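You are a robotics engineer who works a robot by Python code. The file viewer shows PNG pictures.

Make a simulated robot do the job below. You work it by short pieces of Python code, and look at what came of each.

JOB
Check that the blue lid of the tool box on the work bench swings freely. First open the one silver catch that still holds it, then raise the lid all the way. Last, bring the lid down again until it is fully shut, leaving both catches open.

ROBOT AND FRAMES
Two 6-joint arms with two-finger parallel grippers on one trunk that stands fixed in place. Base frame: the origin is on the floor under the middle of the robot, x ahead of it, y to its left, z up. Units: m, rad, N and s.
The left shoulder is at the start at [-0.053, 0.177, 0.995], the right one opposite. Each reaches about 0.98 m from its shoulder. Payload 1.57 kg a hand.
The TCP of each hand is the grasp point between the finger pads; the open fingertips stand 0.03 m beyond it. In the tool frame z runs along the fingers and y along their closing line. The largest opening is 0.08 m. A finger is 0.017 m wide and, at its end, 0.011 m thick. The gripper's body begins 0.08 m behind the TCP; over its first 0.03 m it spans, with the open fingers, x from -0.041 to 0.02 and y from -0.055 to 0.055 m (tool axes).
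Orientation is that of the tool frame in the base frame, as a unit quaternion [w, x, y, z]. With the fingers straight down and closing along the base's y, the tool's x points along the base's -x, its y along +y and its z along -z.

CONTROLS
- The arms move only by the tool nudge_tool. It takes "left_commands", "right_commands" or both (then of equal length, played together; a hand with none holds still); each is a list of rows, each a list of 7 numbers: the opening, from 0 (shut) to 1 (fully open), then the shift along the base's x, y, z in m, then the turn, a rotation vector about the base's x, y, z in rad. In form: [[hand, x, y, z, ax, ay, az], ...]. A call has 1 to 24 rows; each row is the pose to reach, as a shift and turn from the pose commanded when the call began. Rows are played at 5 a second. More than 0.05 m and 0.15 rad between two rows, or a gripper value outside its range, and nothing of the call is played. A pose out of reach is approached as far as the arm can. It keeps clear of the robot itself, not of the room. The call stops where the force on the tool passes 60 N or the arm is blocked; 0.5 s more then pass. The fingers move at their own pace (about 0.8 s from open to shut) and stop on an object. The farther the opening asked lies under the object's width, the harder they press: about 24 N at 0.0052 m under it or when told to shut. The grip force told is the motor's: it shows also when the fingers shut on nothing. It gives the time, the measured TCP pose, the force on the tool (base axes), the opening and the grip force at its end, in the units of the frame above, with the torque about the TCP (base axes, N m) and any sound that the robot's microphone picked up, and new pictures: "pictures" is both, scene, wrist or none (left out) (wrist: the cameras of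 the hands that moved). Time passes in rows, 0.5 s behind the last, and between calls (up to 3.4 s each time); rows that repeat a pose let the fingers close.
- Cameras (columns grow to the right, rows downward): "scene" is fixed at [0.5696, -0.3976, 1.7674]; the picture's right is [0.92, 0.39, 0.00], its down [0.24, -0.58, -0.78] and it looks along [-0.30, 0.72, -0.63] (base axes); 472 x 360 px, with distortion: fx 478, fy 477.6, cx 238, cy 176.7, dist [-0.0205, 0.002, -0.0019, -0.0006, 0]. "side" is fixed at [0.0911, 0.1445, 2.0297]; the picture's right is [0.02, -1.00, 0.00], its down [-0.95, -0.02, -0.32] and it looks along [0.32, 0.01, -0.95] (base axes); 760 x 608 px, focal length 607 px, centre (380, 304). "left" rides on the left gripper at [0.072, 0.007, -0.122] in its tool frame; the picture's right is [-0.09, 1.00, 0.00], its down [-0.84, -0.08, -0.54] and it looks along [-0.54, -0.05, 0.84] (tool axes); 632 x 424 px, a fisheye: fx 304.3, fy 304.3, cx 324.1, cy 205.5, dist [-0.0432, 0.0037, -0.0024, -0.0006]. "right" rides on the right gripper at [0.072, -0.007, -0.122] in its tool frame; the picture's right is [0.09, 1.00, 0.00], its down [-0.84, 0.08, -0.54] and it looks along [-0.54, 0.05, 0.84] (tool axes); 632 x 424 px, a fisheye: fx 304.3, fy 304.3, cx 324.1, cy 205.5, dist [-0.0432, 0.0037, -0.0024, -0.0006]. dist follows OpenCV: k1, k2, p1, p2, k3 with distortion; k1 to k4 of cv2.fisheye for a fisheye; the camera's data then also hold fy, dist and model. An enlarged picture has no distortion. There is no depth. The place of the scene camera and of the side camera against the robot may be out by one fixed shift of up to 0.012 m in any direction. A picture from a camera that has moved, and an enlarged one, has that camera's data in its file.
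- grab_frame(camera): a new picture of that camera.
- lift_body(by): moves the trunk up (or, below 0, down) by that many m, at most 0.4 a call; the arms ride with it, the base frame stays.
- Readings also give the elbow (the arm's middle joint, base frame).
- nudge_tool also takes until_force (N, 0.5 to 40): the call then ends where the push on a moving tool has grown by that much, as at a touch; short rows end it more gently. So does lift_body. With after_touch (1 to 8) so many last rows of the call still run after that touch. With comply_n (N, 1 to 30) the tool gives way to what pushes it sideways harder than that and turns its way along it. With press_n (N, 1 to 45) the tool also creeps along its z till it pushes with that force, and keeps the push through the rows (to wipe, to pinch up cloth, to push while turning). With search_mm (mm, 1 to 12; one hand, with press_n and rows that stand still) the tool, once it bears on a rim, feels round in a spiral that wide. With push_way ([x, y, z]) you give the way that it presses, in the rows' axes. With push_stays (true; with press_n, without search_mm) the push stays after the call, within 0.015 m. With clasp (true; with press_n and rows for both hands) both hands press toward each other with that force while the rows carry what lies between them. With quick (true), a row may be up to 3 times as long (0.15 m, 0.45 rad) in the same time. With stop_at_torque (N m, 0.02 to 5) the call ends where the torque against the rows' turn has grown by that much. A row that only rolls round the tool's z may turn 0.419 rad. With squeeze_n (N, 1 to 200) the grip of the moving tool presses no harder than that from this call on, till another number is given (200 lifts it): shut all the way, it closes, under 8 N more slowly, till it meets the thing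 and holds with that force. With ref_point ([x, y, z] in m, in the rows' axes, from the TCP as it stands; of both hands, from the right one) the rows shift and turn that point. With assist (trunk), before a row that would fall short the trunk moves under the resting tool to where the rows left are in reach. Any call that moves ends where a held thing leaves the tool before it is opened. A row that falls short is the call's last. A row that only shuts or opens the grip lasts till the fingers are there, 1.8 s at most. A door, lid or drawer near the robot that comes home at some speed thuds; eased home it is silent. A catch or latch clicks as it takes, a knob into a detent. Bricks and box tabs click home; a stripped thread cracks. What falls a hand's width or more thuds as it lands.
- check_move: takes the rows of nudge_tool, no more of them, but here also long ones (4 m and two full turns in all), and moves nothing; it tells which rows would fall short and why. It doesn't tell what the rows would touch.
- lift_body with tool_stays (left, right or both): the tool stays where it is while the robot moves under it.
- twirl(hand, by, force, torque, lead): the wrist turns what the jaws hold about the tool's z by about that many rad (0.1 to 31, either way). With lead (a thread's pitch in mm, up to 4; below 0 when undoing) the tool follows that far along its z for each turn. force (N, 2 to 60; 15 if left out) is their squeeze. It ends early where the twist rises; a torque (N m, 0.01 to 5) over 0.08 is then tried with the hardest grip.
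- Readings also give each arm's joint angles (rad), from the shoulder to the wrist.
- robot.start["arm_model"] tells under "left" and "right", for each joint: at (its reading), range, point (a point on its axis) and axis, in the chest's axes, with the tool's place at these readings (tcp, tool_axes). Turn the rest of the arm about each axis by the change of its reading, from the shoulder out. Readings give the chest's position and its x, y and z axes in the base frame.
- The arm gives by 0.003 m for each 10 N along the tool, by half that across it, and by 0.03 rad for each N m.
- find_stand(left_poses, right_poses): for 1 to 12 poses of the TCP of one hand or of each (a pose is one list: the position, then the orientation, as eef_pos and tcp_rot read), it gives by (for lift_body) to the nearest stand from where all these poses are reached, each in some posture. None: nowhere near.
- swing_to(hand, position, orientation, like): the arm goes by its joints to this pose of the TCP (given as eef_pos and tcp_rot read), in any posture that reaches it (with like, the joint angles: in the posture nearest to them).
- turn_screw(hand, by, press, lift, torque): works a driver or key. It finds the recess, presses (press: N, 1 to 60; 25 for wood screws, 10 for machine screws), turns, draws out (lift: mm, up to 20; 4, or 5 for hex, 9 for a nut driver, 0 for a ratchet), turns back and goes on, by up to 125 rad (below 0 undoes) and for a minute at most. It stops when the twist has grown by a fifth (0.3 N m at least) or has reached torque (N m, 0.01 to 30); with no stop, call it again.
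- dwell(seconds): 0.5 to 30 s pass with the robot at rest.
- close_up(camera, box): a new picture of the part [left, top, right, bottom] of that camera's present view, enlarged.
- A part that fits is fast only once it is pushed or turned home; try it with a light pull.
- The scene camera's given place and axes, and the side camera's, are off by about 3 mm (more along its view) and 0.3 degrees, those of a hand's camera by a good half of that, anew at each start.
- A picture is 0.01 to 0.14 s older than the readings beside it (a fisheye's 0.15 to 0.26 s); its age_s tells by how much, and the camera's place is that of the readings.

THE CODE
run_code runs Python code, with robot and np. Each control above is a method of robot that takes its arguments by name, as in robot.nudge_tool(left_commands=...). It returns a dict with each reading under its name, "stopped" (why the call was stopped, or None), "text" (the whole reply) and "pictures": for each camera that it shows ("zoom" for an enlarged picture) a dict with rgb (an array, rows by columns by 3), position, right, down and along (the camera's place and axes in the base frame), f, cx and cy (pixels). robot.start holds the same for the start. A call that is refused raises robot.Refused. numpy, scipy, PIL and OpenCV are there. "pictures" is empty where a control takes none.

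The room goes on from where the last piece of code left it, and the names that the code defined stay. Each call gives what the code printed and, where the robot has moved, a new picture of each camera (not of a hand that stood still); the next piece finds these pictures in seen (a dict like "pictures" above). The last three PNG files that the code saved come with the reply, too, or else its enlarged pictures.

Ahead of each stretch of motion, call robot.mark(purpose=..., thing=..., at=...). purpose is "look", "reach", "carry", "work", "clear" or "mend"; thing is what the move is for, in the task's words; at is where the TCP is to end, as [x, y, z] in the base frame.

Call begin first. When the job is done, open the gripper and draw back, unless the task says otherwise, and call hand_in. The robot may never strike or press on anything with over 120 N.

Request:
begin()

```text
The code runs in /workdir/runs/start0.
time_s: 0.0
left_eef_pos: [0.3048, 0.2792, 1.3473]
left_tcp_rot: [0.0, -0.001, 1.0, 0.001]
left_ft_force: [-0.4, -0.3, 0.1]
left_ft_torque: [0.02, -0.01, 0.0]
left_gripper_width: 0.0802
left_grasp_force: 0.1
left_joint angles: [0.358, 0.105, 0.0, 0.522, 0.049, 1.44, -0.361]
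left_elbow: [0.0281, 0.1862, 1.3303]
right_eef_pos: [0.2864, 0.0238, 1.3468]
right_tcp_rot: [0.001, 0.0, 1.0, 0.0]
right_ft_force: [0.7, -0.1, 0.2]
right_ft_torque: [0.01, -0.02, -0.03]
right_gripper_width: 0.0802
right_grasp_force: 0.1
right_joint angles: [-0.665, 0.209, 0.0, 0.504, -0.087, 1.461, 0.67]
right_elbow: [0.0489, -0.1323, 1.3194]
trunk travel left (down, up): [-0.278, 0.05]
chest position: [-0.0825, 0.0, 0.9992]
chest axes: [[0.9902, 0.0002, -0.1395], [-0.0002, 1.0, 0.0], [0.1395, 0.0, 0.9902]]
at 0 s; pictures: scene, right, left, side
```

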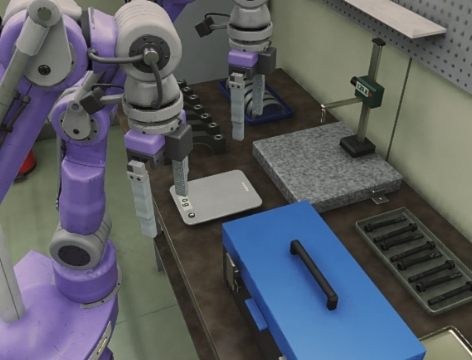

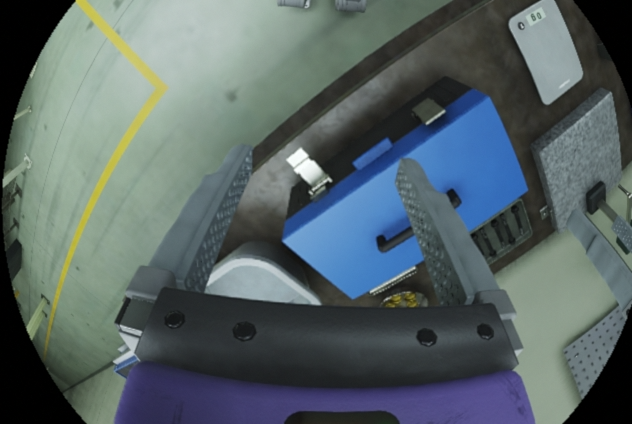

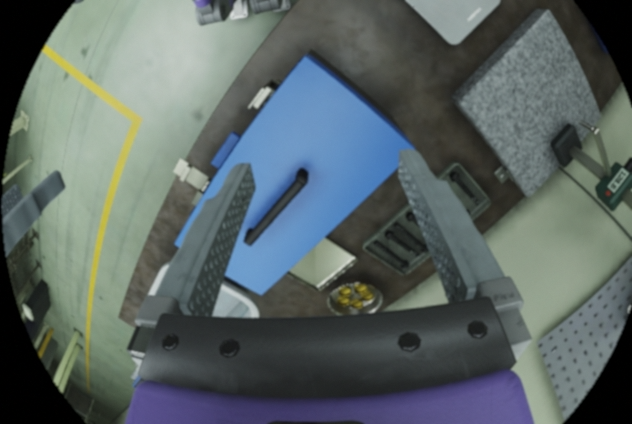

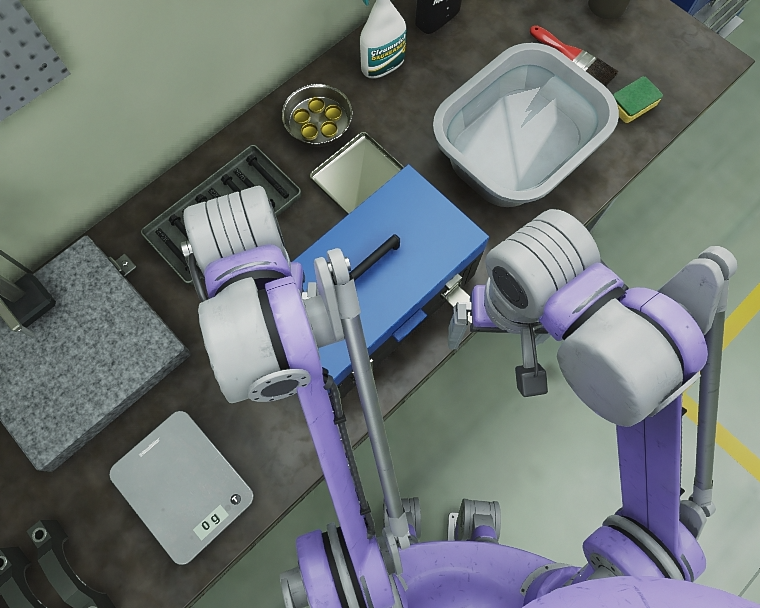

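```python
print(robot.start.keys())
print(robot.start['text'])
print(robot.start['arm_model'])
for k,p in robot.start['pictures'].items():
    print(k,{a:b for a,b in p.items() if a!='rgb'})
from PIL import Image
def sv(p,name): Image.fromarray(p['rgb']).save(name)
z1=robot.close_up(camera='scene',box=[205,190,325,350])['pictures']['zoom']
z2=robot.close_up(camera='right',box=[270,60,510,260])['pictures']['zoom']
z3=robot.close_up(camera='left',box=[150,40,350,260])['pictures']['zoom']
sv(z1,'a.png');sv(z2,'b.png');sv(z3,'c.png')
for p in (z1,z2,z3): print({a:b for a,b in p.items() if a!='rgb'},p['rgb'].shape)
```

```text
dict_keys(['stopped', 'text', 'time_s', 'left_eef_pos', 'left_tcp_rot', 'left_ft_force', 'left_ft_torque', 'left_gripper_width', 'left_grasp_force', 'left_joint angles', 'left_elbow', 'right_eef_pos', 'right_tcp_rot', 'right_ft_force', 'right_ft_torque', 'right_gripper_width', 'right_grasp_force', 'right_joint angles', 'right_elbow', 'trunk travel left (down, up)', 'chest position', 'chest axes', 'pictures', 'arm_model'])
time_s: 0.0
left_eef_pos: [0.3048, 0.2792, 1.3473]
left_tcp_rot: [0.0, -0.001, 1.0, 0.001]
left_ft_force: [-0.4, -0.3, 0.1]
left_ft_torque: [0.02, -0.01, 0.0]
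left_gripper_width: 0.0802
left_grasp_force: 0.1
left_joint angles: [0.358, 0.105, 0.0, 0.522, 0.049, 1.44, -0.361]
left_elbow: [0.0281, 0.1862, 1.3303]
right_eef_pos: [0.2864, 0.0238, 1.3468]
right_tcp_rot: [0.001, 0.0, 1.0, 0.0]
right_ft_force: [0.7, -0.1, 0.2]
right_ft_torque: [0.01, -0.02, -0.03]
right_gripper_width: 0.0802
right_grasp_force: 0.1
right_joint angles: [-0.665, 0.209, 0.0, 0.504, -0.087, 1.461, 0.67]
right_elbow: [0.0489, -0.1323, 1.3194]
trunk travel left (down, up): [-0.278, 0.05]
chest position: [-0.0825, 0.0, 0.9992]
chest axes: [[0.9902, 0.0002, -0.1395], [-0.0002, 1.0, 0.0], [0.1395, 0.0, 0.9902]]
{'left': {'at': [0.35797, 0.10437, 0.0, 0.52168, 0.04939, 1.43972, -0.36093], 'range': [[-2.25147, 2.25147], [-0.90757, 1.46608], [0.0, 0.0], [0.48869, 2.9147], [-2.86234, 2.86234], [-2.00713, 2.00713], [-3.00197, 3.00197]], 'point': [[0.03, 0.1766, -0.1619], [0.03, 0.1766, 0.0], [0.04, 0.1803, 0.1024], [0.0635, 0.1891, 0.3413], [0.2113, 0.2444, 0.616], [0.305, 0.2794, 0.616], [0.3141, 0.2794, 0.5516]], 'axis': [[0.0, 0.0, 1.0], [0.0, 0.0, 0.0], [0.0, 0.0, 0.0], [0.0, 0.0, 0.0], [-0.9366, -0.3503, 0.0], [-0.3499, 0.9355, -0.0493], [-0.1395, 0.0, 0.9902]], 'slides': [False, False, False, False, False, False, False], 'tcp': [0.3357, 0.2794, 0.3982], 'tool_axes': [[-0.9902, -0.0003, -0.1395], [-0.0003, 1.0, -0.0001], [0.1395, 0.0, -0.9902]]}, 'right': {'at': [-0.66549, 0.20979, 0.0, 0.50388, -0.08692, 1.46067, 0.67003], 'range': [[-2.25147, 2.25147], [-0.90757, 1.46608], [0.0, 0.0], [0.48869, 2.9147], [-2.86234, 2.86234], [-2.00713, 2.00713], [-3.00197, 3.00197]], 'point': [[0.03, -0.1766, -0.1619], [0.03, -0.1766, 0.0], [0.0469, -0.1633, 0.1007], [0.0862, -0.1324, 0.3357], [0.2066, -0.038, 0.6131], [0.2852, 0.0238, 0.6131], [0.2943, 0.0238, 0.5487]], 'axis':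 [[0.0, 0.0, -1.0], [0.0, 0.0, 0.0], [0.0, 0.0, 0.0], [0.0, 0.0, 0.0], [0.7866, 0.6174, 0.0], [-0.6151, 0.7836, -0.0868], [0.1397, 0.0, -0.9902]], 'slides': [False, False, False, False, False, False, False], 'tcp': [0.316, 0.0238, 0.3952], 'tool_axes': [[-0.9902, -0.0002, -0.1397], [-0.0002, 1.0, 0.0], [0.1397, 0.0, -0.9902]]}}
scene {'position': array([ 0.5696, -0.3976,  1.7674]), 'right': array([0.9228, 0.3852, 0.    ]), 'down': array([ 0.2416, -0.5788, -0.7788]), 'along': array([-0.3   ,  0.7187, -0.6273]), 'f': 478.0, 'cx': 238.0, 'cy': 176.7, 'fy': 477.6, 'dist': array([-0.0205,  0.002 , -0.0019, -0.0006,  0.    ]), 'model': 'radial', 'age_s': 0.094}
right {'position': array([0.2122, 0.0168, 1.4702]), 'right': array([-9.280e-02,  9.957e-01, -1.000e-04]), 'down': array([0.8364, 0.078 , 0.5425]), 'along': array([ 0.5402,  0.0502, -0.84  ]), 'f': 304.3, 'cx': 324.1, 'cy': 205.5, 'fy': 304.3, 'dist': array([-0.0432,  0.0037, -0.0024, -0.0006]), 'model': 'fisheye', 'age_s': 0.222}
left {'position': array([0.2336, 0.2842, 1.4702]), 'right': array([ 9.160e-02,  9.958e-01, -5.000e-04]), 'down': array([ 0.8367, -0.0767,  0.5424]), 'along': array([ 0.54  , -0.0501, -0.8401]), 'f': 304.3, 'cx': 324.1, 'cy': 205.5, 'fy': 304.3, 'dist': array([-0.0432,  0.0037, -0.0024, -0.0006]), 'model': 'fisheye', 'age_s': 0.231}
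side {'position': array([0.0911, 0.1445, 2.0297]), 'right': array([ 0.0244, -0.9997,  0.    ]), 'down': array([-0.9456, -0.0231, -0.3244]), 'along': array([ 0.3243,  0.0079, -0.9459]), 'f': 607.0, 'cx': 380.0, 'cy': 304.0, 'age_s': 0.102}
{'position': array([ 0.5696, -0.3976,  1.7674]), 'right': array([0.9228, 0.3852, 0.    ]), 'down': array([ 0.2416, -0.5788, -0.7788]), 'along': array([-0.3   ,  0.7187, -0.6273]), 'f': 1059.5, 'cx': 175.5, 'cy': -29.6, 'age_s': 0.094} (357, 472, 3)
{'position': array([0.2122, 0.0168, 1.4702]), 'right': array([-9.280e-02,  9.957e-01, -1.000e-04]), 'down': array([0.8364, 0.078 , 0.5425]), 'along': array([ 0.5402,  0.0502, -0.84  ]), 'f': 629.6, 'cx': 124.4, 'cy': 447.3, 'age_s': 0.222} (632, 632, 3)
{'position': array([0.2336, 0.2842, 1.4702]), 'right': array([ 9.160e-02,  9.958e-01, -5.000e-04]), 'down': array([ 0.8367, -0.0767,  0.5424]), 'along': array([ 0.54  , -0.0501, -0.8401]), 'f': 675.7, 'cx': 541.4, 'cy': 490.9, 'age_s': 0.231} (632, 632, 3)
at 0 s; pictures: a.png, b.png, c.png
```

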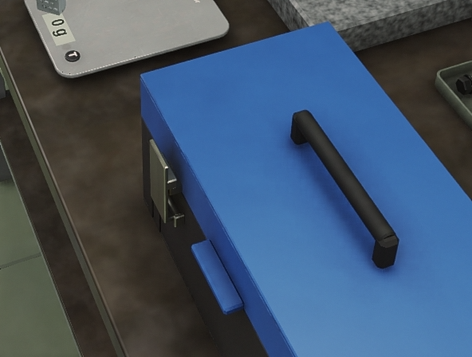

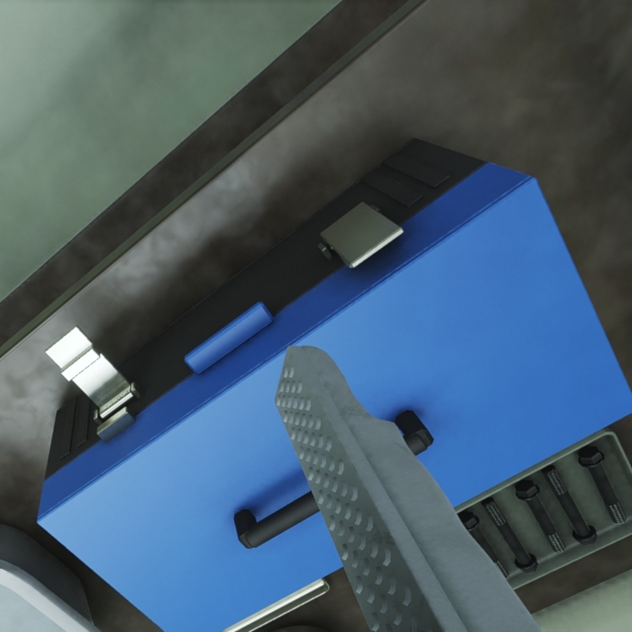

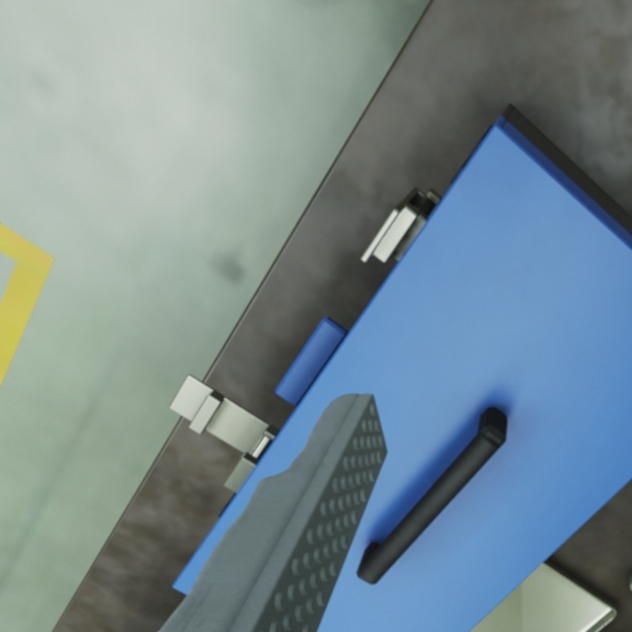

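```python
z4=robot.close_up(camera='scene',box=[215,240,275,300])['pictures']['zoom']
z5=robot.close_up(camera='right',box=[395,80,460,145])['pictures']['zoom']
z6=robot.close_up(camera='right',box=[275,138,345,208])['pictures']['zoom']
sv(z4,'a.png');sv(z5,'b.png');sv(z6,'c.png')
for p in (z4,z5,z6): print({a:b for a,b in p.items() if a!='rgb'},p['rgb'].shape)
```

```text
{'position': array([ 0.5696, -0.3976,  1.7674]), 'right': array([0.9228, 0.3852, 0.    ]), 'down': array([ 0.2416, -0.5788, -0.7788]), 'along': array([-0.3   ,  0.7187, -0.6273]), 'f': 2825.9, 'cx': 194.1, 'cy': -375.0, 'age_s': 0.094} (357, 472, 3)
{'position': array([0.2122, 0.0168, 1.4702]), 'right': array([-9.280e-02,  9.957e-01, -1.000e-04]), 'down': array([0.8364, 0.078 , 0.5425]), 'along': array([ 0.5402,  0.0502, -0.84  ]), 'f': 2251.7, 'cx': -543.9, 'cy': 1090.9, 'age_s': 0.222} (632, 632, 3)
{'position': array([0.2122, 0.0168, 1.4702]), 'right': array([-9.280e-02,  9.957e-01, -1.000e-04]), 'down': array([0.8364, 0.078 , 0.5425]), 'along': array([ 0.5402,  0.0502, -0.84  ]), 'f': 2357.7, 'cx': 429.0, 'cy': 575.5, 'age_s': 0.222} (632, 632, 3)
at 0 s; pictures: a.png, b.png, c.png
```

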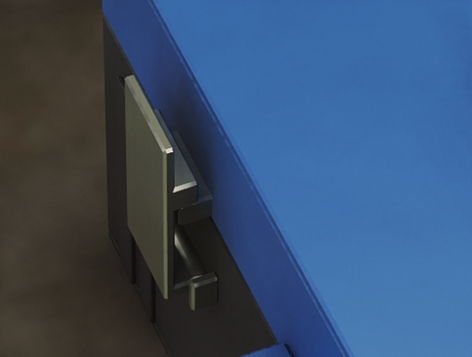

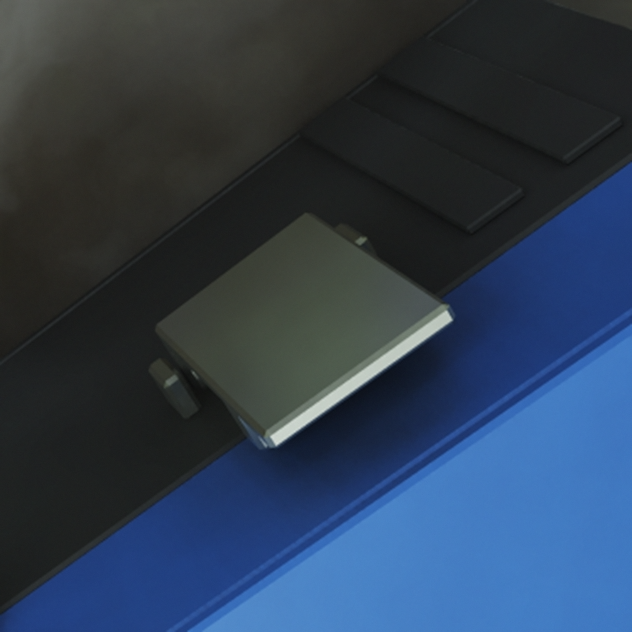

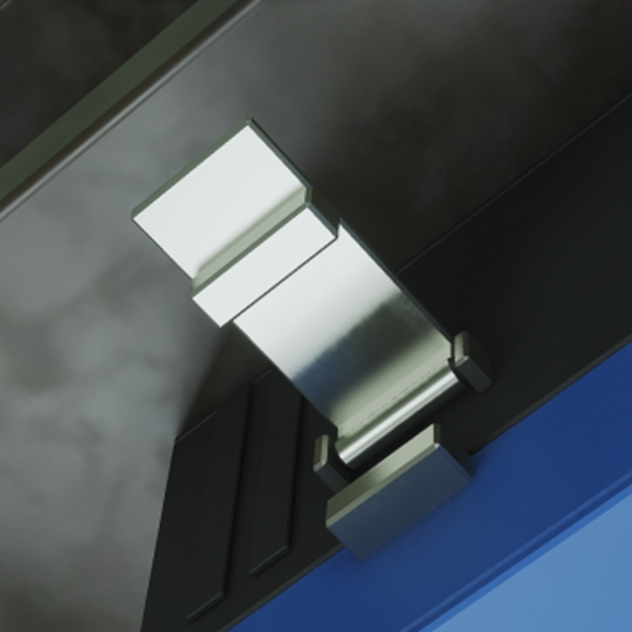

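```python
z7=robot.close_up(camera='left',box=[232,66,296,130])['pictures']['zoom']
z8=robot.close_up(camera='left',box=[165,125,255,215])['pictures']['zoom']
z9=robot.close_up(camera='side',box=[290,150,510,410])['pictures']['zoom']
sv(z7,'a.png');sv(z8,'b.png');sv(z9,'c.png')
for p in (z7,z8,z9): print({a:b for a,b in p.items() if a!='rgb'},p['rgb'].shape)
```

```text
{'position': array([0.2336, 0.2842, 1.4702]), 'right': array([ 9.160e-02,  9.958e-01, -5.000e-04]), 'down': array([ 0.8367, -0.0767,  0.5424]), 'along': array([ 0.54  , -0.0501, -0.8401]), 'f': 2357.7, 'cx': 832.1, 'cy': 1228.8, 'age_s': 0.231} (632, 632, 3)
{'position': array([0.2336, 0.2842, 1.4702]), 'right': array([ 9.160e-02,  9.958e-01, -5.000e-04]), 'down': array([ 0.8367, -0.0767,  0.5424]), 'along': array([ 0.54  , -0.0501, -0.8401]), 'f': 1698.3, 'cx': 1025.1, 'cy': 545.4, 'age_s': 0.231} (632, 632, 3)
{'position': array([0.0911, 0.1445, 2.0297]), 'right': array([ 0.0244, -0.9997,  0.    ]), 'down': array([-0.9456, -0.0231, -0.3244]), 'along': array([ 0.3243,  0.0079, -0.9459]), 'f': 1419.5, 'cx': 333.2, 'cy': 360.1, 'age_s': 0.102} (608, 760, 3)
at 0 s; pictures: a.png, b.png, c.png
```

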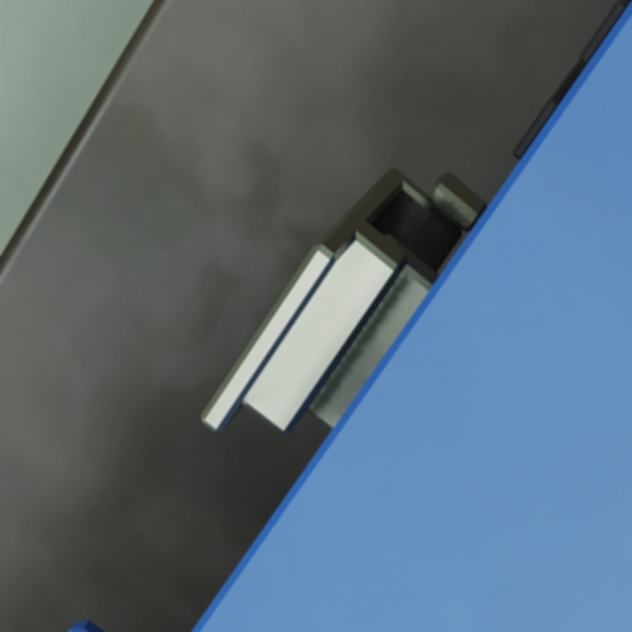

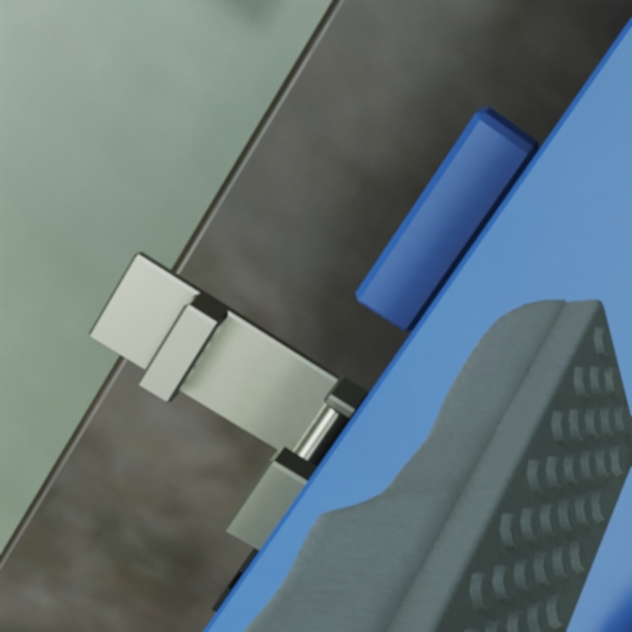

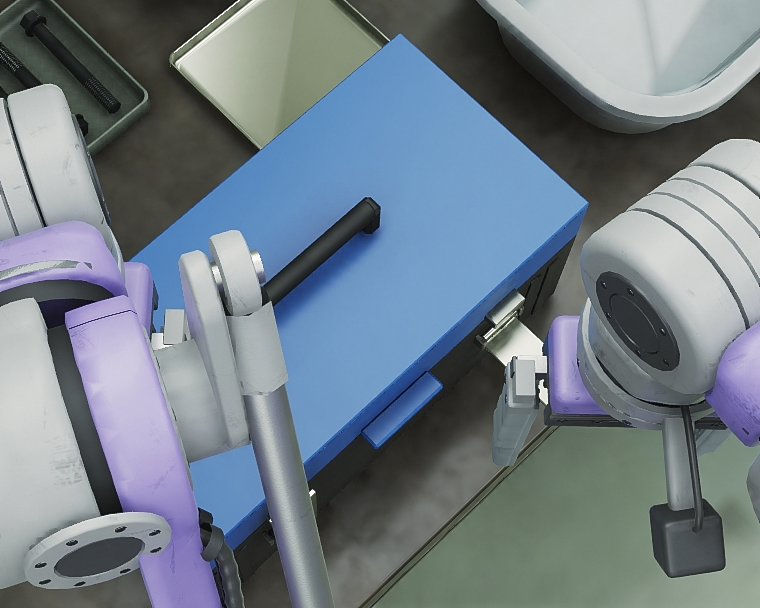

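```python
import cv2
from scipy.spatial.transform import Rotation as Rot
np.set_printoptions(precision=4,suppress=True,linewidth=150)
def ray(p,u,v):
    f=p['f'];fy=p.get('fy',f)
    m=p.get('model')
    K=np.array([[f,0,p['cx']],[0,fy,p['cy']],[0,0,1]])
    pt=np.array([[[u,v]]],float)
    if m=='fisheye': x,y=cv2.fisheye.undistortPoints(pt,K,np.array(p['dist'],float))[0,0]
    elif m=='radial': x,y=cv2.undistortPoints(pt,K,np.array(p['dist'],float))[0,0]
    else: x,y=(u-p['cx'])/f,(v-p['cy'])/fy
    d=x*np.array(p['right'])+y*np.array(p['down'])+np.array(p['along'])
    return np.array(p['position'],float),d/np.linalg.norm(d)
def proj(p,X):
    X=np.atleast_2d(X)-np.array(p['position'])
    c=np.stack([X@p['right'],X@p['down'],X@p['along']],1)
    f=p['f'];fy=p.get('fy',f);m=p.get('model')
    K=np.array([[f,0,p['cx']],[0,fy,p['cy']],[0,0,1]])
    if m=='fisheye': r=cv2.fisheye.projectPoints(c[None],np.zeros(3),np.zeros(3),K,np.array(p['dist'],float))[0][0]
    elif m=='radial': r=cv2.projectPoints(c,np.zeros(3),np.zeros(3),K,np.array(p['dist'],float))[0][:,0]
    else: r=np.stack([c[:,0]/c[:,2]*f+p['cx'],c[:,1]/c[:,2]*fy+p['cy']],1)
    return r
def tri(*obs):
    A=np.zeros((3,3));b=np.zeros(3);rs=[]
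    for p,u,v in obs:
        o,d=ray(p,u,v);M=np.eye(3)-np.outer(d,d);A+=M;b+=M@o;rs.append((o,M))
    X=np.linalg.solve(A,b)
    return X,np.array([np.linalg.norm(M@(X-o)) for o,M in rs])
def onz(p,u,v,z):
    o,d=ray(p,u,v);return o+d*(z-o[2])/d[2]
S=robot.start['pictures']
pts={
'FL':tri((z1,141,75),(z2,534,177),(z3,501,119)),
'FR':tri((z2,38,521),(z3,173,586),(z9,588,204)),
'BL':tri((z1,328,22),(S['right'],528,188)),
'BR':tri((z9,401,34),(S['right'],353,298),(S['left'],260,294)),
'catchTopR':tri((z4,168,151),(z5,270,442),(z7,208,424)),
'catchTopL':tri((z4,129,77),(z5,450,312),(z7,323,251)),
'catchBotL':tri((z5,306,213),(z7,393,169)),
'catchBotR':tri((z5,156,329),(z4,166,298)),
'openTipL':tri((z6,249,121),(z8,139,254)),
'openTipR':tri((z6,133,217),(z8,91,334)),
'lipL':tri((z2,262,304),(z8,481,112),(z9,377,449),(z1,192,246)),
'lipR':tri((z2,185,359),(z8,357,297),(z9,443,386),(z1,224,312)),
'hL':tri((z1,302,114),(z2,424,440),(z3,493,430)),
'hR':tri((z1,388,239),(z2,246,540),(z3,369,572),(z9,371,204)),
}
for k,v in pts.items(): print(k,v)
```

```text
FL (array([0.2595, 0.2623, 1.0597]), array([0.0057, 0.0076, 0.0025]))
FR (array([ 0.5441, -0.0269,  1.0771]), array([0.0048, 0.0021, 0.0054]))
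BL (array([0.4022, 0.4153, 1.0518]), array([0.0071, 0.0071]))
BR (array([0.6797, 0.1132, 1.0811]), array([0.0065, 0.0057, 0.0018]))
catchTopR (array([0.3248, 0.1707, 1.0539]), array([0.0056, 0.0079, 0.0037]))
catchTopL (array([0.2993, 0.196 , 1.0533]), array([0.0057, 0.0081, 0.0037]))
catchBotL (array([0.2957, 0.196 , 0.9938]), array([0.0024, 0.0024]))
catchBotR (array([0.3225, 0.178 , 0.9631]), array([0.0045, 0.0045]))
openTipL (array([ 0.4125, -0.0043,  0.9856]), array([0.0021, 0.0021]))
openTipR (array([ 0.4371, -0.0288,  0.9864]), array([0.0019, 0.0019]))
lipL (array([0.3682, 0.1242, 1.0205]), array([0.0094, 0.002 , 0.0052, 0.0042]))
lipR (array([0.4174, 0.0747, 1.0207]), array([0.0087, 0.0026, 0.0043, 0.0044]))
hL (array([0.4249, 0.2383, 1.0973]), array([0.0062, 0.0076, 0.0022]))
hR (array([0.5273, 0.1332, 1.0996]), array([0.0042, 0.0073, 0.0017, 0.0055]))
at 0 s; pictures: none, as the robot has not moved
```

```python
from PIL import ImageDraw
def zoom_at(cam,X,half=30,P=None):
    P=P or S[cam]
    u,v=proj(P,X)[0]
    H,W=P['rgb'].shape[:2]
    l=int(max(0,min(W-2*half,u-half)));t=int(max(0,min(H-2*half,v-half)))
    return robot.close_up(camera=cam,box=[l,t,l+2*half,t+2*half])['pictures']['zoom']
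def crop(p,X,s=300):
    u,v=proj(p,X)[0];H,W=p['rgb'].shape[:2]
    l=int(max(0,min(W-s,u-s/2)));t=int(max(0,min(H-s,v-s/2)))
    q=dict(p);q['rgb']=p['rgb'][t:t+s,l:l+s];q['cx']=p['cx']-l;q['cy']=p['cy']-t
    return q
def sheet(items,name,cols=4,s=300):
    rows=(len(items)+cols-1)//cols
    im=Image.new('RGB',(cols*s,rows*s));d=ImageDraw.Draw(im);out=[]
    for i,(lab,q) in enumerate(items):
        x,y=(i%cols)*s,(i//cols)*s
        im.paste(Image.fromarray(q['rgb']),(x,y));d.text((x+3,y+3),lab,fill=(255,255,0))
        r=dict(q);r['cx']+=x;r['cy']+=y;out.append(r)
    im.save(name);return out
lst=[('FL','scene'),('FL','right'),('FL','left'),('FR','right'),('FR','left'),('FR','side'),('BL','scene'),('BL','right'),('BL','left'),('BR','side'),('BR','right'),('BR','left')]
items=[(k+' '+c,crop(zoom_at(c,pts[k][0],40),pts[k][0])) for k,c in lst]
sh=sheet(items,'a.png')
```

```text
at 0 s; pictures: a.png
```

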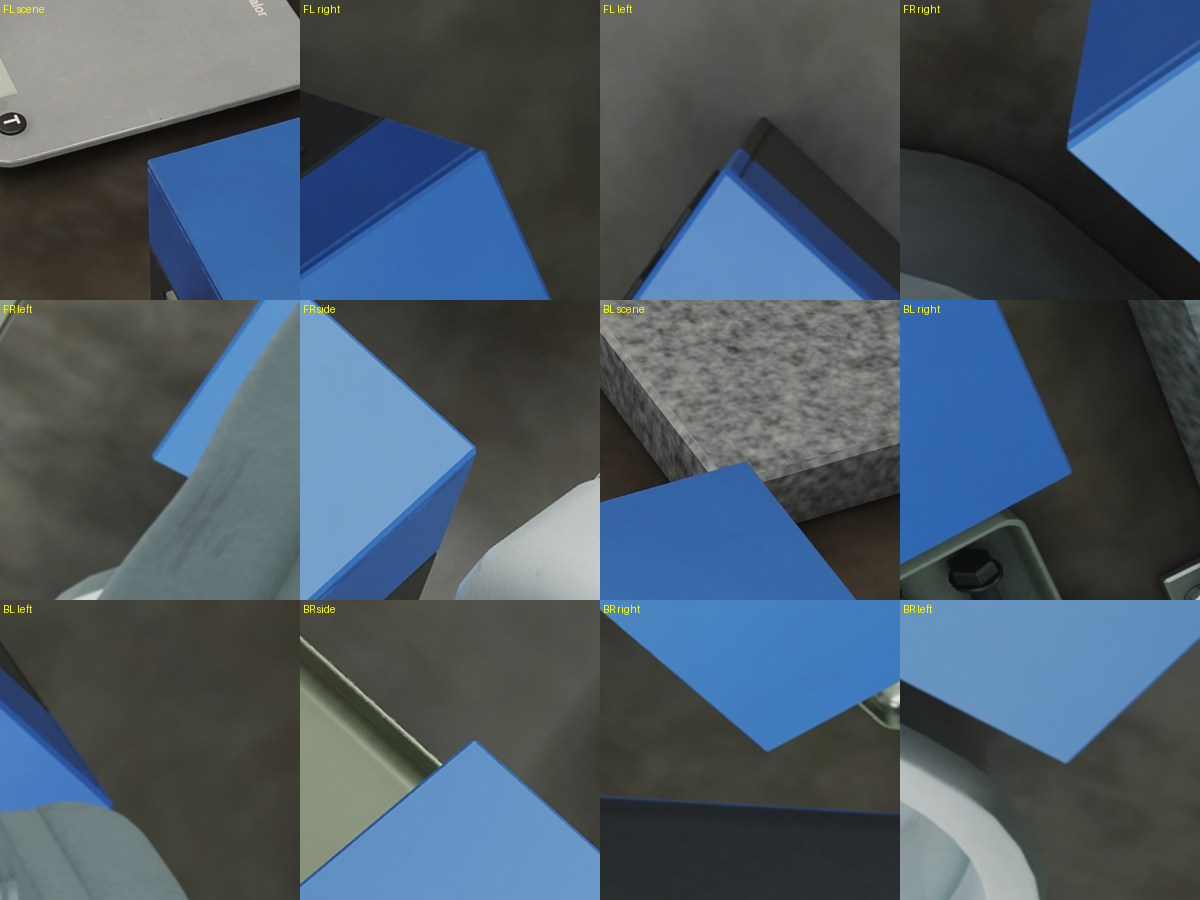

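```python
from scipy.optimize import least_squares
px=[(148,160),(485,152),(725,170),(1067,149),(152,458),(476,448),(747,461),(1072,472),None,(475,740),(767,751),(1067,763)]
obs=[]
for (k,c),q,p in zip(lst,sh,px):
    if p: obs.append((k,c,q,p))
obs+=[('cTR','scene',z4,(169,151)),('cTR','right',z5,(271,443)),('cTR','left',z7,(209,425)),
('cTL','scene',z4,(129,77)),('cTL','right',z5,(451,312)),('cTL','left',z7,(324,251)),
('cBL','right',z5,(306,213)),('cBL','left',z7,(393,169)),
('oTL','right',z6,(249,122)),('oTL','left',z8,(139,254)),
('oTR','right',z6,(133,217)),('oTR','left',z8,(91,334)),
('oHL','right',z6,(306,205)),('oHL','left',z8,(190,305)),
('oHR','right',z6,(193,297)),('oHR','left',z8,(140,384)),
('oHL2','right',z6,(336,237)),('oHL2','left',z8,(218,323)),
('oHR2','right',z6,(221,326)),('oHR2','left',z8,(168,401)),
('kL','right',z6,(439,444)),('kL','left',z8,(274,460)),
('kR','right',z6,(327,528)),('kR','left',z8,(227,531)),
('lipL','right',z2,(263,305)),('lipL','left',z8,(481,112)),('lipL','side',z9,(377,447)),('lipL','scene',z1,(192,246)),
('lipR','right',z2,(185,360)),('lipR','left',z8,(357,297)),('lipR','side',z9,(443,385)),('lipR','scene',z1,(224,312)),
]
free=sorted({o[0] for o in obs}-{'FL','FR','BL','BR'})
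cams=['scene','side','left','right']
def adj(p,dt,dr):
    q=dict(p);R=Rot.from_rotvec(dr).as_matrix()
    q['position']=np.array(p['position'])+dt
    for a in('right','down','along'): q[a]=R@np.array(p[a])
    return q
def unpack(x):
    cx,cy,zt,yaw,L,D=x[:6]
    u=np.array([np.cos(yaw),np.sin(yaw),0]);v=np.array([-np.sin(yaw),np.cos(yaw),0]);o=np.array([cx,cy,zt])
    P={'FL':o+v*L/2,'FR':o-v*L/2,'BL':o+v*L/2+u*D,'BR':o-v*L/2+u*D}
    sft=x[6:9];C={}
    for i,c in enumerate(cams):
        C[c]=(x[9+6*i:12+6*i]+(sft if i<2 else 0),x[12+6*i:15+6*i])
    for i,k in enumerate(free): P[k]=x[33+3*i:36+3*i]
    return P,C
def res(x):
    P,C=unpack(x);r=[]
    for k,c,q,p in obs:
        o,d=ray(adj(q,*C[c]),*p);e=P[k]-o;e=e-d*(e@d);r+=list(e/0.0005)
    r+=list(x[6:9]/0.007)
    for i,c in enumerate(cams):
        s=1 if i<2 else .55
        r+=list(x[9+6*i:12+6*i]/(0.0025*s));r+=list(x[12+6*i:15+6*i]/(0.005*s))
    r+=[(P['cTL'][2]-P['cTR'][2])/.0005,(P['lipL'][2]-P['lipR'][2])/.0005]
    return np.array(r)
x0=np.r_[0.4,0.118,1.07,np.pi/4,0.41,0.2,np.zeros(27),np.concatenate([tri(*[(q,*p) for kk,c,q,p in obs if kk==k])[0] for k in free])]
sol=least_squares(res,x0);P,C=unpack(sol.x)
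print(sol.cost,sol.x[:9]);print(C)
cov=np.linalg.inv(sol.jac.T@sol.jac);print('sd',np.sqrt(np.diag(cov))[:9])
yaw=sol.x[3];U=np.array([np.cos(yaw),np.sin(yaw),0]);V=np.array([-np.sin(yaw),np.cos(yaw),0]);Z=np.array([0,0,1.]);O=np.r_[sol.x[:2],0]
def B(X): X=np.array(X)-O;return np.array([X@U,X@V,X[2]])
def W(u,v,z): return O+u*U+v*V+z*Z
for k in P: print(k,P[k],B(P[k]))
print(np.round(np.linalg.norm(res(sol.x)[:3*len(obs)].reshape(-1,3),axis=1)*.5,1))
```

```text
8.795109247238248 [ 0.4003  0.1171  1.0816  0.7866  0.3992  0.1988 -0.004   0.0107  0.0072]
{'scene': (array([-0.0043,  0.0122,  0.0076]), array([0.0036, 0.0005, 0.004 ])), 'side': (array([-0.0042,  0.0107,  0.0076]), array([-0.0007,  0.0005, -0.0006])), 'left': (array([-0.0012,  0.0003, -0.    ]), array([-0.0006,  0.0016, -0.0007])), 'right': (array([ 0.0013, -0.0007, -0.0003]), array([ 0.001 , -0.0018, -0.0022]))}
sd [0.0016 0.0013 0.0027 0.0019 0.0023 0.0012 0.0032 0.0033 0.004 ]
FL [0.259  0.2581 1.0816] [-0.      0.1996  1.0816]
FR [ 0.5416 -0.0239  1.0816] [ 0.     -0.1996  1.0816]
BL [0.3994 0.3988 1.0816] [0.1988 0.1996 1.0816]
BR [0.682  0.1169 1.0816] [ 0.1988 -0.1996  1.0816]
cBL [0.2961 0.1958 0.9935] [-0.0179  0.1293  0.9935]
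cTL [0.2967 0.1967 1.07  ] [-0.0168  0.1296  1.07  ]
cTR [0.3216 0.1722 1.07  ] [-0.0165  0.0946  1.07  ]
kL [0.4601 0.0409 1.0367] [-0.0116 -0.0962  1.0367]
kR [0.4828 0.0188 1.037 ] [-0.0113 -0.1279  1.037 ]
lipL [0.3636 0.1293 1.0359] [-0.0173  0.0345  1.0359]
lipR [0.4117 0.0805 1.0358] [-0.0178 -0.0339  1.0358]
oHL [0.4275 0.0089 0.9931] [-0.0574 -0.0957  0.9931]
oHL2 [0.4338 0.0159 0.9943] [-0.0479 -0.0952  0.9943]
oHR [ 0.451  -0.0148  0.9958] [-0.0576 -0.129   0.9958]
oHR2 [ 0.4576 -0.0083  0.9957] [-0.0482 -0.1292  0.9957]
oTL [ 0.4125 -0.0048  0.9858] [-0.0777 -0.0948  0.9858]
oTR [ 0.4369 -0.0294  0.9866] [-0.0778 -0.1294  0.9866]
[0.1 0.2 0.2 0.1 0.2 0.2 0.1 0.4 0.1 0.2 0.4 0.2 0.2 0.1 0.1 0.3 0.2 0.1 0.1 0.1 0.1 0.1 0.1 0.1 0.1 0.1 0.1 0.3 0.3 0.1 0.1 0.  0.  0.1 0.1 0.6 0.3
 0.4 0.3 0.2 0.2 0.4 0.4]
at 0 s; pictures: none, as the robot has not moved
```

```python
def A(q,c): return adj(q,*C[c])
def onu(p,px,py,u):
    o,d=ray(p,px,py);t=(u-(o-O)@U)/(d@U);return B(o+t*d)
def onv(p,px,py,v):
    o,d=ray(p,px,py);t=(v-(o-O)@V)/(d@V);return B(o+t*d)
def T(*o):
    X,e=tri(*o);return B(X),e
a1,a2,a3,a4,a5,a6,a7,a8,a9=A(z1,'scene'),A(z2,'right'),A(z3,'left'),A(z4,'scene'),A(z5,'right'),A(z6,'right'),A(z7,'left'),A(z8,'left'),A(z9,'side')
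print('seam',onu(A(sh[1],'right'),386,118,0),onu(a5,632,160,0),onu(a5,0,615,0),onu(a6,632,343,0),onu(a4,103,15,0))
print('bottom',onu(a2,414,138,0),T((a2,414,138),(A(sh[2],'left'),764,117)))
print('handle',T((a1,302,114),(a2,424,440),(a3,493,430)),T((a1,388,239),(a2,246,540),(a3,369,572),(a9,371,204)))
print('pivot block open L',T((a6,462,337),(a8,327,395)))
print('pivot block closed R',T((a4,193,285),(a5,168,381)))
for n,p in dict(topOut=(165,153),topIn=(174,151),botOut=(165,298),botIn=(173,296),hookTopRoot=(174,190),hookTopEnd=(197,184),hookBotEnd=(197,201),hookBotRoot=(174,209),keeperTop=(212,197),keeperBot=(212,215),keeperBotOut=(179,224)).items():
    print(n,onv(a4,*p,0.0946))
for n,p in dict(lipTopOut=(223,311),lipTopIn=(242,305),lipBotOut=(224,317)).items(): print(n,onv(a1,*p,-0.034))
print('pin',onv(a6,345,452,-0.129),onv(a6,452,372,-0.095))
sd=A(S['side'],'side');sc=A(S['scene'],'scene');sl=A(S['left'],'left');sr=A(S['right'],'right')
z10=robot.close_up(camera='scene',box=[232,285,292,345])['pictures']['zoom']
z11=robot.close_up(camera='right',box=[340,120,405,185])['pictures']['zoom']
z12=robot.close_up(camera='side',box=[0,0,500,400])['pictures']['zoom']
sv(z10,'a.png');sv(z11,'b.png');sv(z12,'c.png')
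```

```text
seam [-0.      0.1998  1.026 ] [-0.      0.1758  1.0254] [-0.      0.0379  1.0257] [-0.     -0.053   1.0268] [0.     0.2008 1.0234]
bottom [0.     0.1988 0.9027] (array([0.0007, 0.1996, 0.9004]), array([0.0003, 0.0003]))
handle (array([0.099 , 0.0721, 1.1117]), array([0.0014, 0.0016, 0.0025])) (array([ 0.0993, -0.07  ,  1.1115]), array([0.0021, 0.0021, 0.0024, 0.0023]))
pivot block open L (array([-0.0118, -0.0896,  1.0008]), array([0.0022, 0.0022]))
pivot block closed R (array([-0.01  ,  0.0905,  1.0032]), array([0.0004, 0.0004]))
topOut [-0.0178  0.0946  1.0698]
topIn [-0.0146  0.0946  1.0694]
botOut [-0.0182  0.0946  0.9957]
botIn [-0.0153  0.0946  0.9954]
hookTopRoot [-0.0147  0.0946  1.0502]
hookTopEnd [-0.0066  0.0946  1.0495]
hookBotEnd [-0.0065  0.0946  1.0409]
hookBotRoot [-0.0148  0.0946  1.0406]
keeperTop [-0.0012  0.0946  1.0405]
keeperBot [-0.0011  0.0946  1.0313]
keeperBotOut [-0.013   0.0946  1.0321]
lipTopOut [-0.0193 -0.034   1.038 ]
lipTopIn [-0.0026 -0.034   1.0368]
lipBotOut [-0.0181 -0.034   1.0291]
pin [-0.006 -0.129  0.996] [-0.0083 -0.095   1.001 ]
at 0 s; pictures: a.png, b.png, c.png
```

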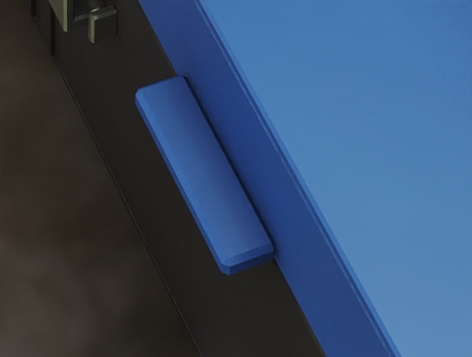

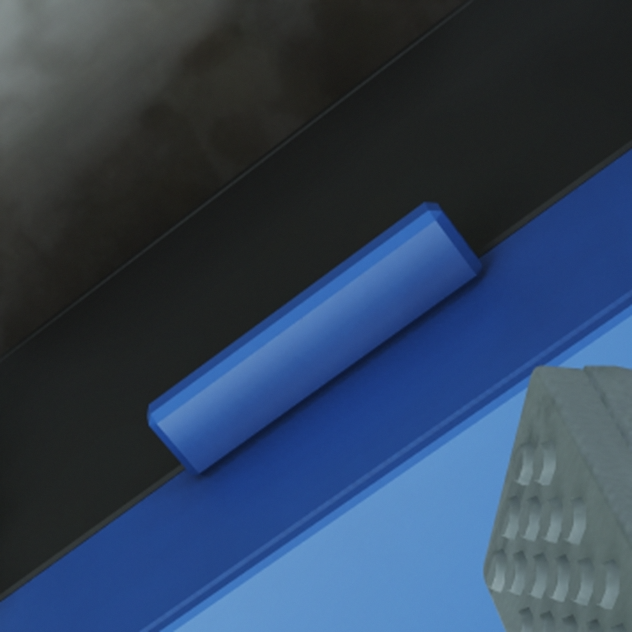

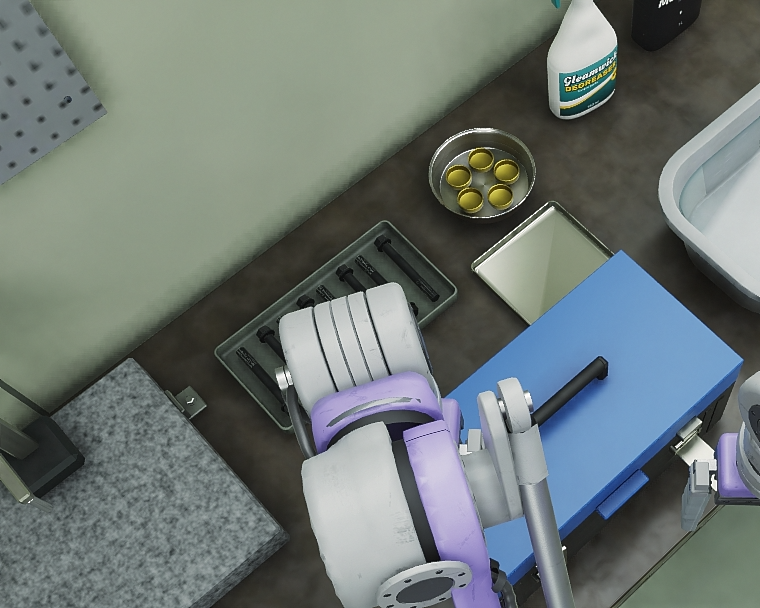

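```python
f1=robot.close_up(camera='right',box=[380,145,500,305])['pictures']['zoom']
f2=robot.close_up(camera='right',box=[160,135,280,295])['pictures']['zoom']
f3=robot.close_up(camera='scene',box=[100,110,220,250])['pictures']['zoom']
sv(f1,'a.png');sv(f2,'b.png');sv(f3,'c.png')
def Rp(pitch):
    p=np.radians(pitch);z=np.cos(p)*U-np.sin(p)*Z;y=V;x=np.cross(y,z)
    return Rot.from_matrix(np.stack([x,y,z],1))
def q_of(R): x,y,z,w=R.as_quat();return [w,x,y,z]
def R_of(q): return Rot.from_quat([q[1],q[2],q[3],q[0]])
HU,HZ=0.202,1.026
def lidpt(u,z,th,hu=None,hz=None):
    hu=HU if hu is None else hu;hz=HZ if hz is None else hz
    t=np.radians(th);du,dz=u-hu,z-hz
    return hu+du*np.cos(t)+dz*np.sin(t),hz-du*np.sin(t)+dz*np.cos(t)
def pose(u,v,z,pitch,d):
    R=Rp(pitch);return W(u,v,z)-R.apply([0,0,d]),R
for th,pl in [(0,(-10,0,10,20)),(90,(30,45,60,90)),(105,(20,30,40,45,50,60)),(120,(20,30,40))]:
    for pit in pl:
        u,z=lidpt(-0.011,1.033,th);p,R=pose(u,0,z,pit,0.022)
        out=[]
        for h in('right','left'):
            r=robot.find_stand(**{h+'_poses':[list(map(float,list(p)+q_of(R)))]});out.append(r['text'][:90])
        print(th,pit,out)
```

```text
0 -10 ['by: 0.0', 'by: 0.0']
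0 0 ['by: 0.0', 'by: 0.0']
0 10 ['by: 0.0', 'by: 0.0']
0 20 ['by: 0.0', 'by: 0.0']
90 30 ['by: 0.0', 'by: 0.0']
90 45 ['by: 0.0', 'by: 0.0']
90 60 ['by: None', 'by: 0.0']
90 90 ['by: None', 'by: None']
105 20 ['by: 0.0', 'by: 0.0']
105 30 ['by: 0.0', 'by: 0.0']
105 40 ['by: None', 'by: 0.0']
105 45 ['by: None', 'by: 0.0']
105 50 ['by: None', 'by: 0.0']
105 60 ['by: None', 'by: 0.0']
120 20 ['by: 0.0', 'by: 0.0']
120 30 ['by: None', 'by: 0.0']
120 40 ['by: None', 'by: 0.0']
at 0 s; pictures: scene, side, a.png, b.png, c.png
```

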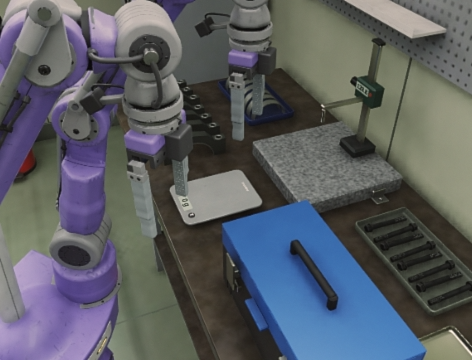

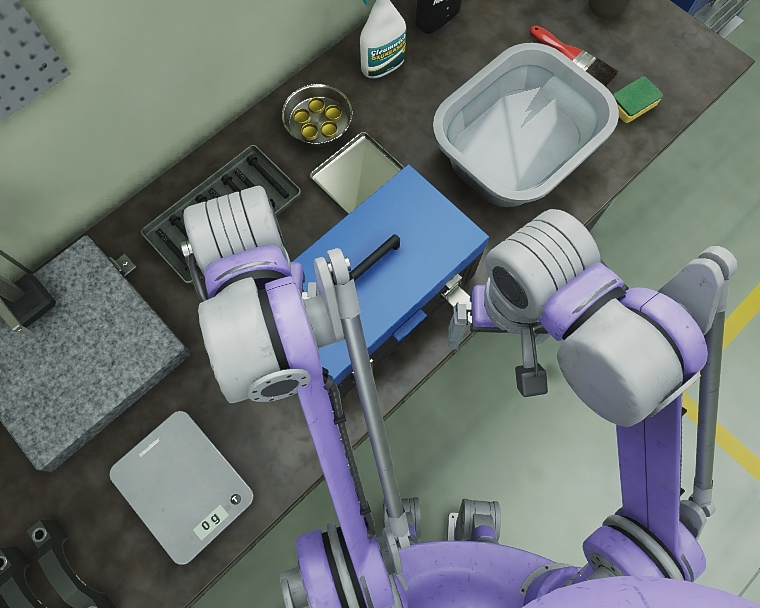

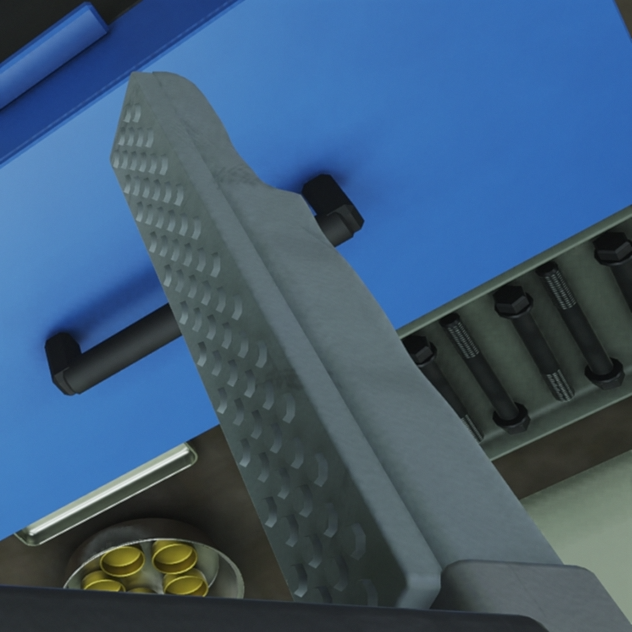

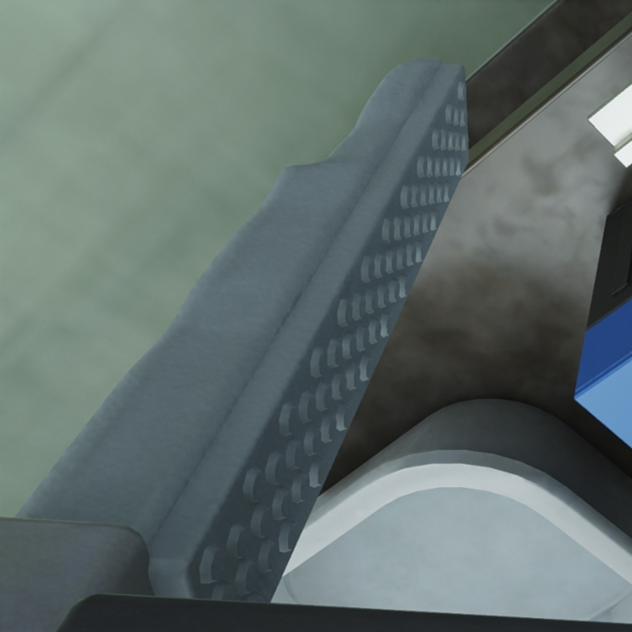

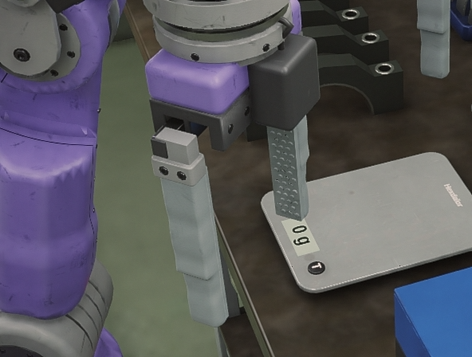

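```python
st=robot.start
p0=np.array(st['right_eef_pos']);R0=R_of(st['right_tcp_rot'])
def ontool(p,px,py,y,p0=p0,R0=R0):
    o,d=ray(p,px,py);o=R0.inv().apply(o-p0);d=R0.inv().apply(d);return o+d*(y-o[1])/d[1]
for p in [(133,72),(128,85),(120,115),(110,157),(150,100),(200,180),(405,577),(296,595)]: print(p,ontool(f1,*p,0.0401))
for p in [(461,65),(466,80),(469,150),(466,168),(190,565),(273,597)]: print(p,ontool(f2,*p,-0.0401))
f4=robot.close_up(camera='scene',box=[155,150,215,210])['pictures']['zoom']
f5=robot.close_up(camera='scene',box=[218,80,278,145])['pictures']['zoom']
f6=robot.close_up(camera='left',box=[0,150,100,260])['pictures']['zoom']
for q,n in((f4,'a'),(f5,'b')): Image.fromarray(q['rgb']).resize((944,714),Image.LANCZOS).save(n+'.png')
sv(f6,'c.png')
```

```text
(133, 72) [0.014  0.0401 0.0232]
(128, 85) [0.0113 0.0401 0.0241]
(120, 115) [0.0059 0.0401 0.0243]
(110, 157) [-0.0017  0.0401  0.024 ]
(150, 100) [0.0143 0.0401 0.0122]
(200, 180) [ 0.0154  0.0401 -0.0136]
(405, 577) [ 0.0138  0.0401 -0.0726]
(296, 595) [-0.0014  0.0401 -0.0626]
(461, 65) [ 0.0134 -0.0401  0.0241]
(466, 80) [ 0.0098 -0.0401  0.0271]
(469, 150) [-0.0023 -0.0401  0.0272]
(466, 168) [-0.0041 -0.0401  0.0245]
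(190, 565) [ 0.0118 -0.0401 -0.0713]
(273, 597) [-0.0044 -0.0401 -0.0608]
at 0 s; pictures: a.png, b.png, c.png
```

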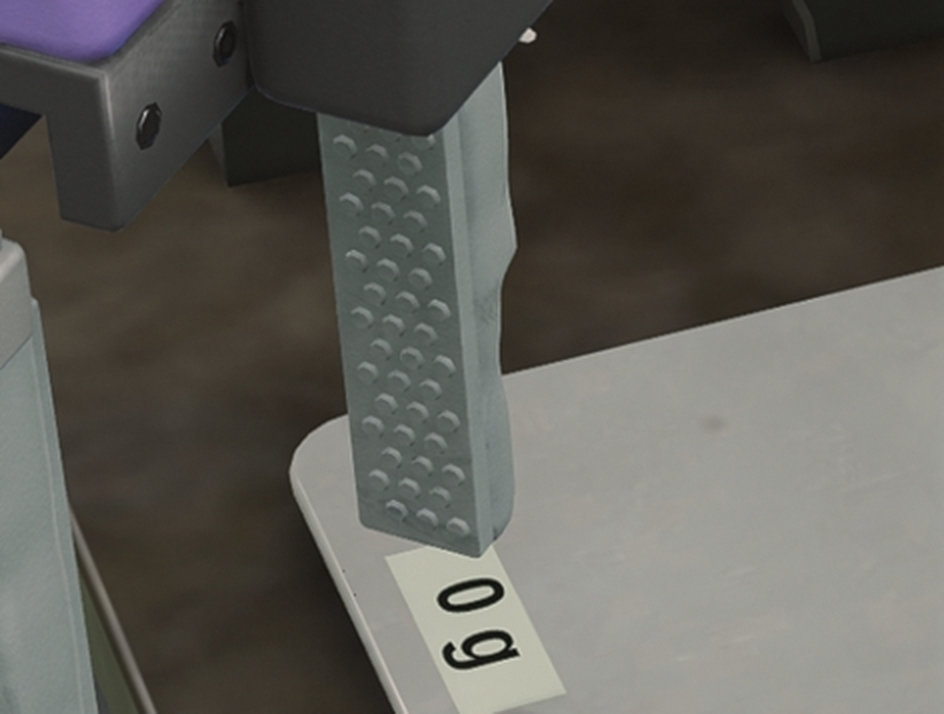

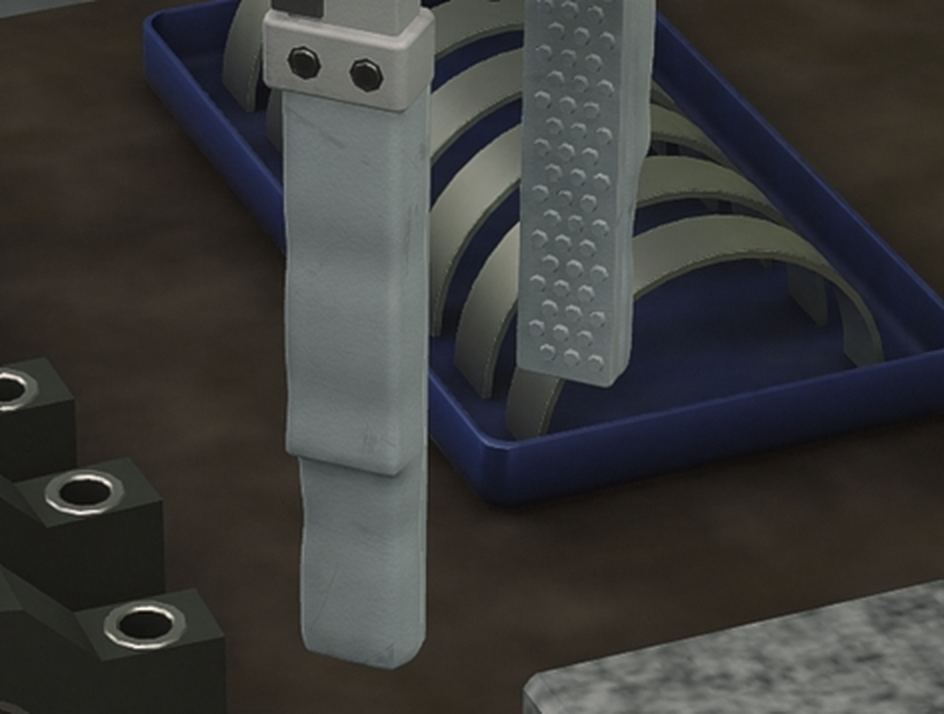

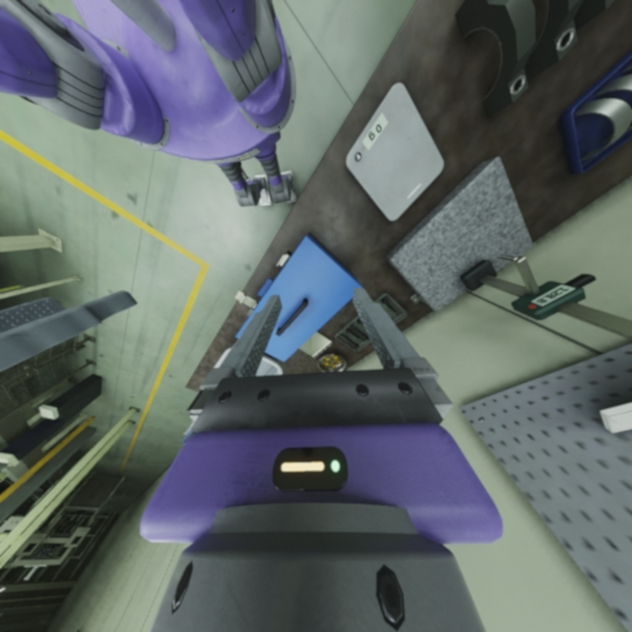

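```python
g1=robot.close_up(camera='left',box=[380,135,500,295])['pictures']['zoom']
g2=robot.close_up(camera='left',box=[160,145,280,305])['pictures']['zoom']
sv(g1,'a.png');sv(g2,'b.png')
g3=robot.close_up(camera='side',box=[410,265,530,365])['pictures']['zoom'];sv(g3,'c.png')
```

```text
at 0 s; pictures: a.png, b.png, c.png
```

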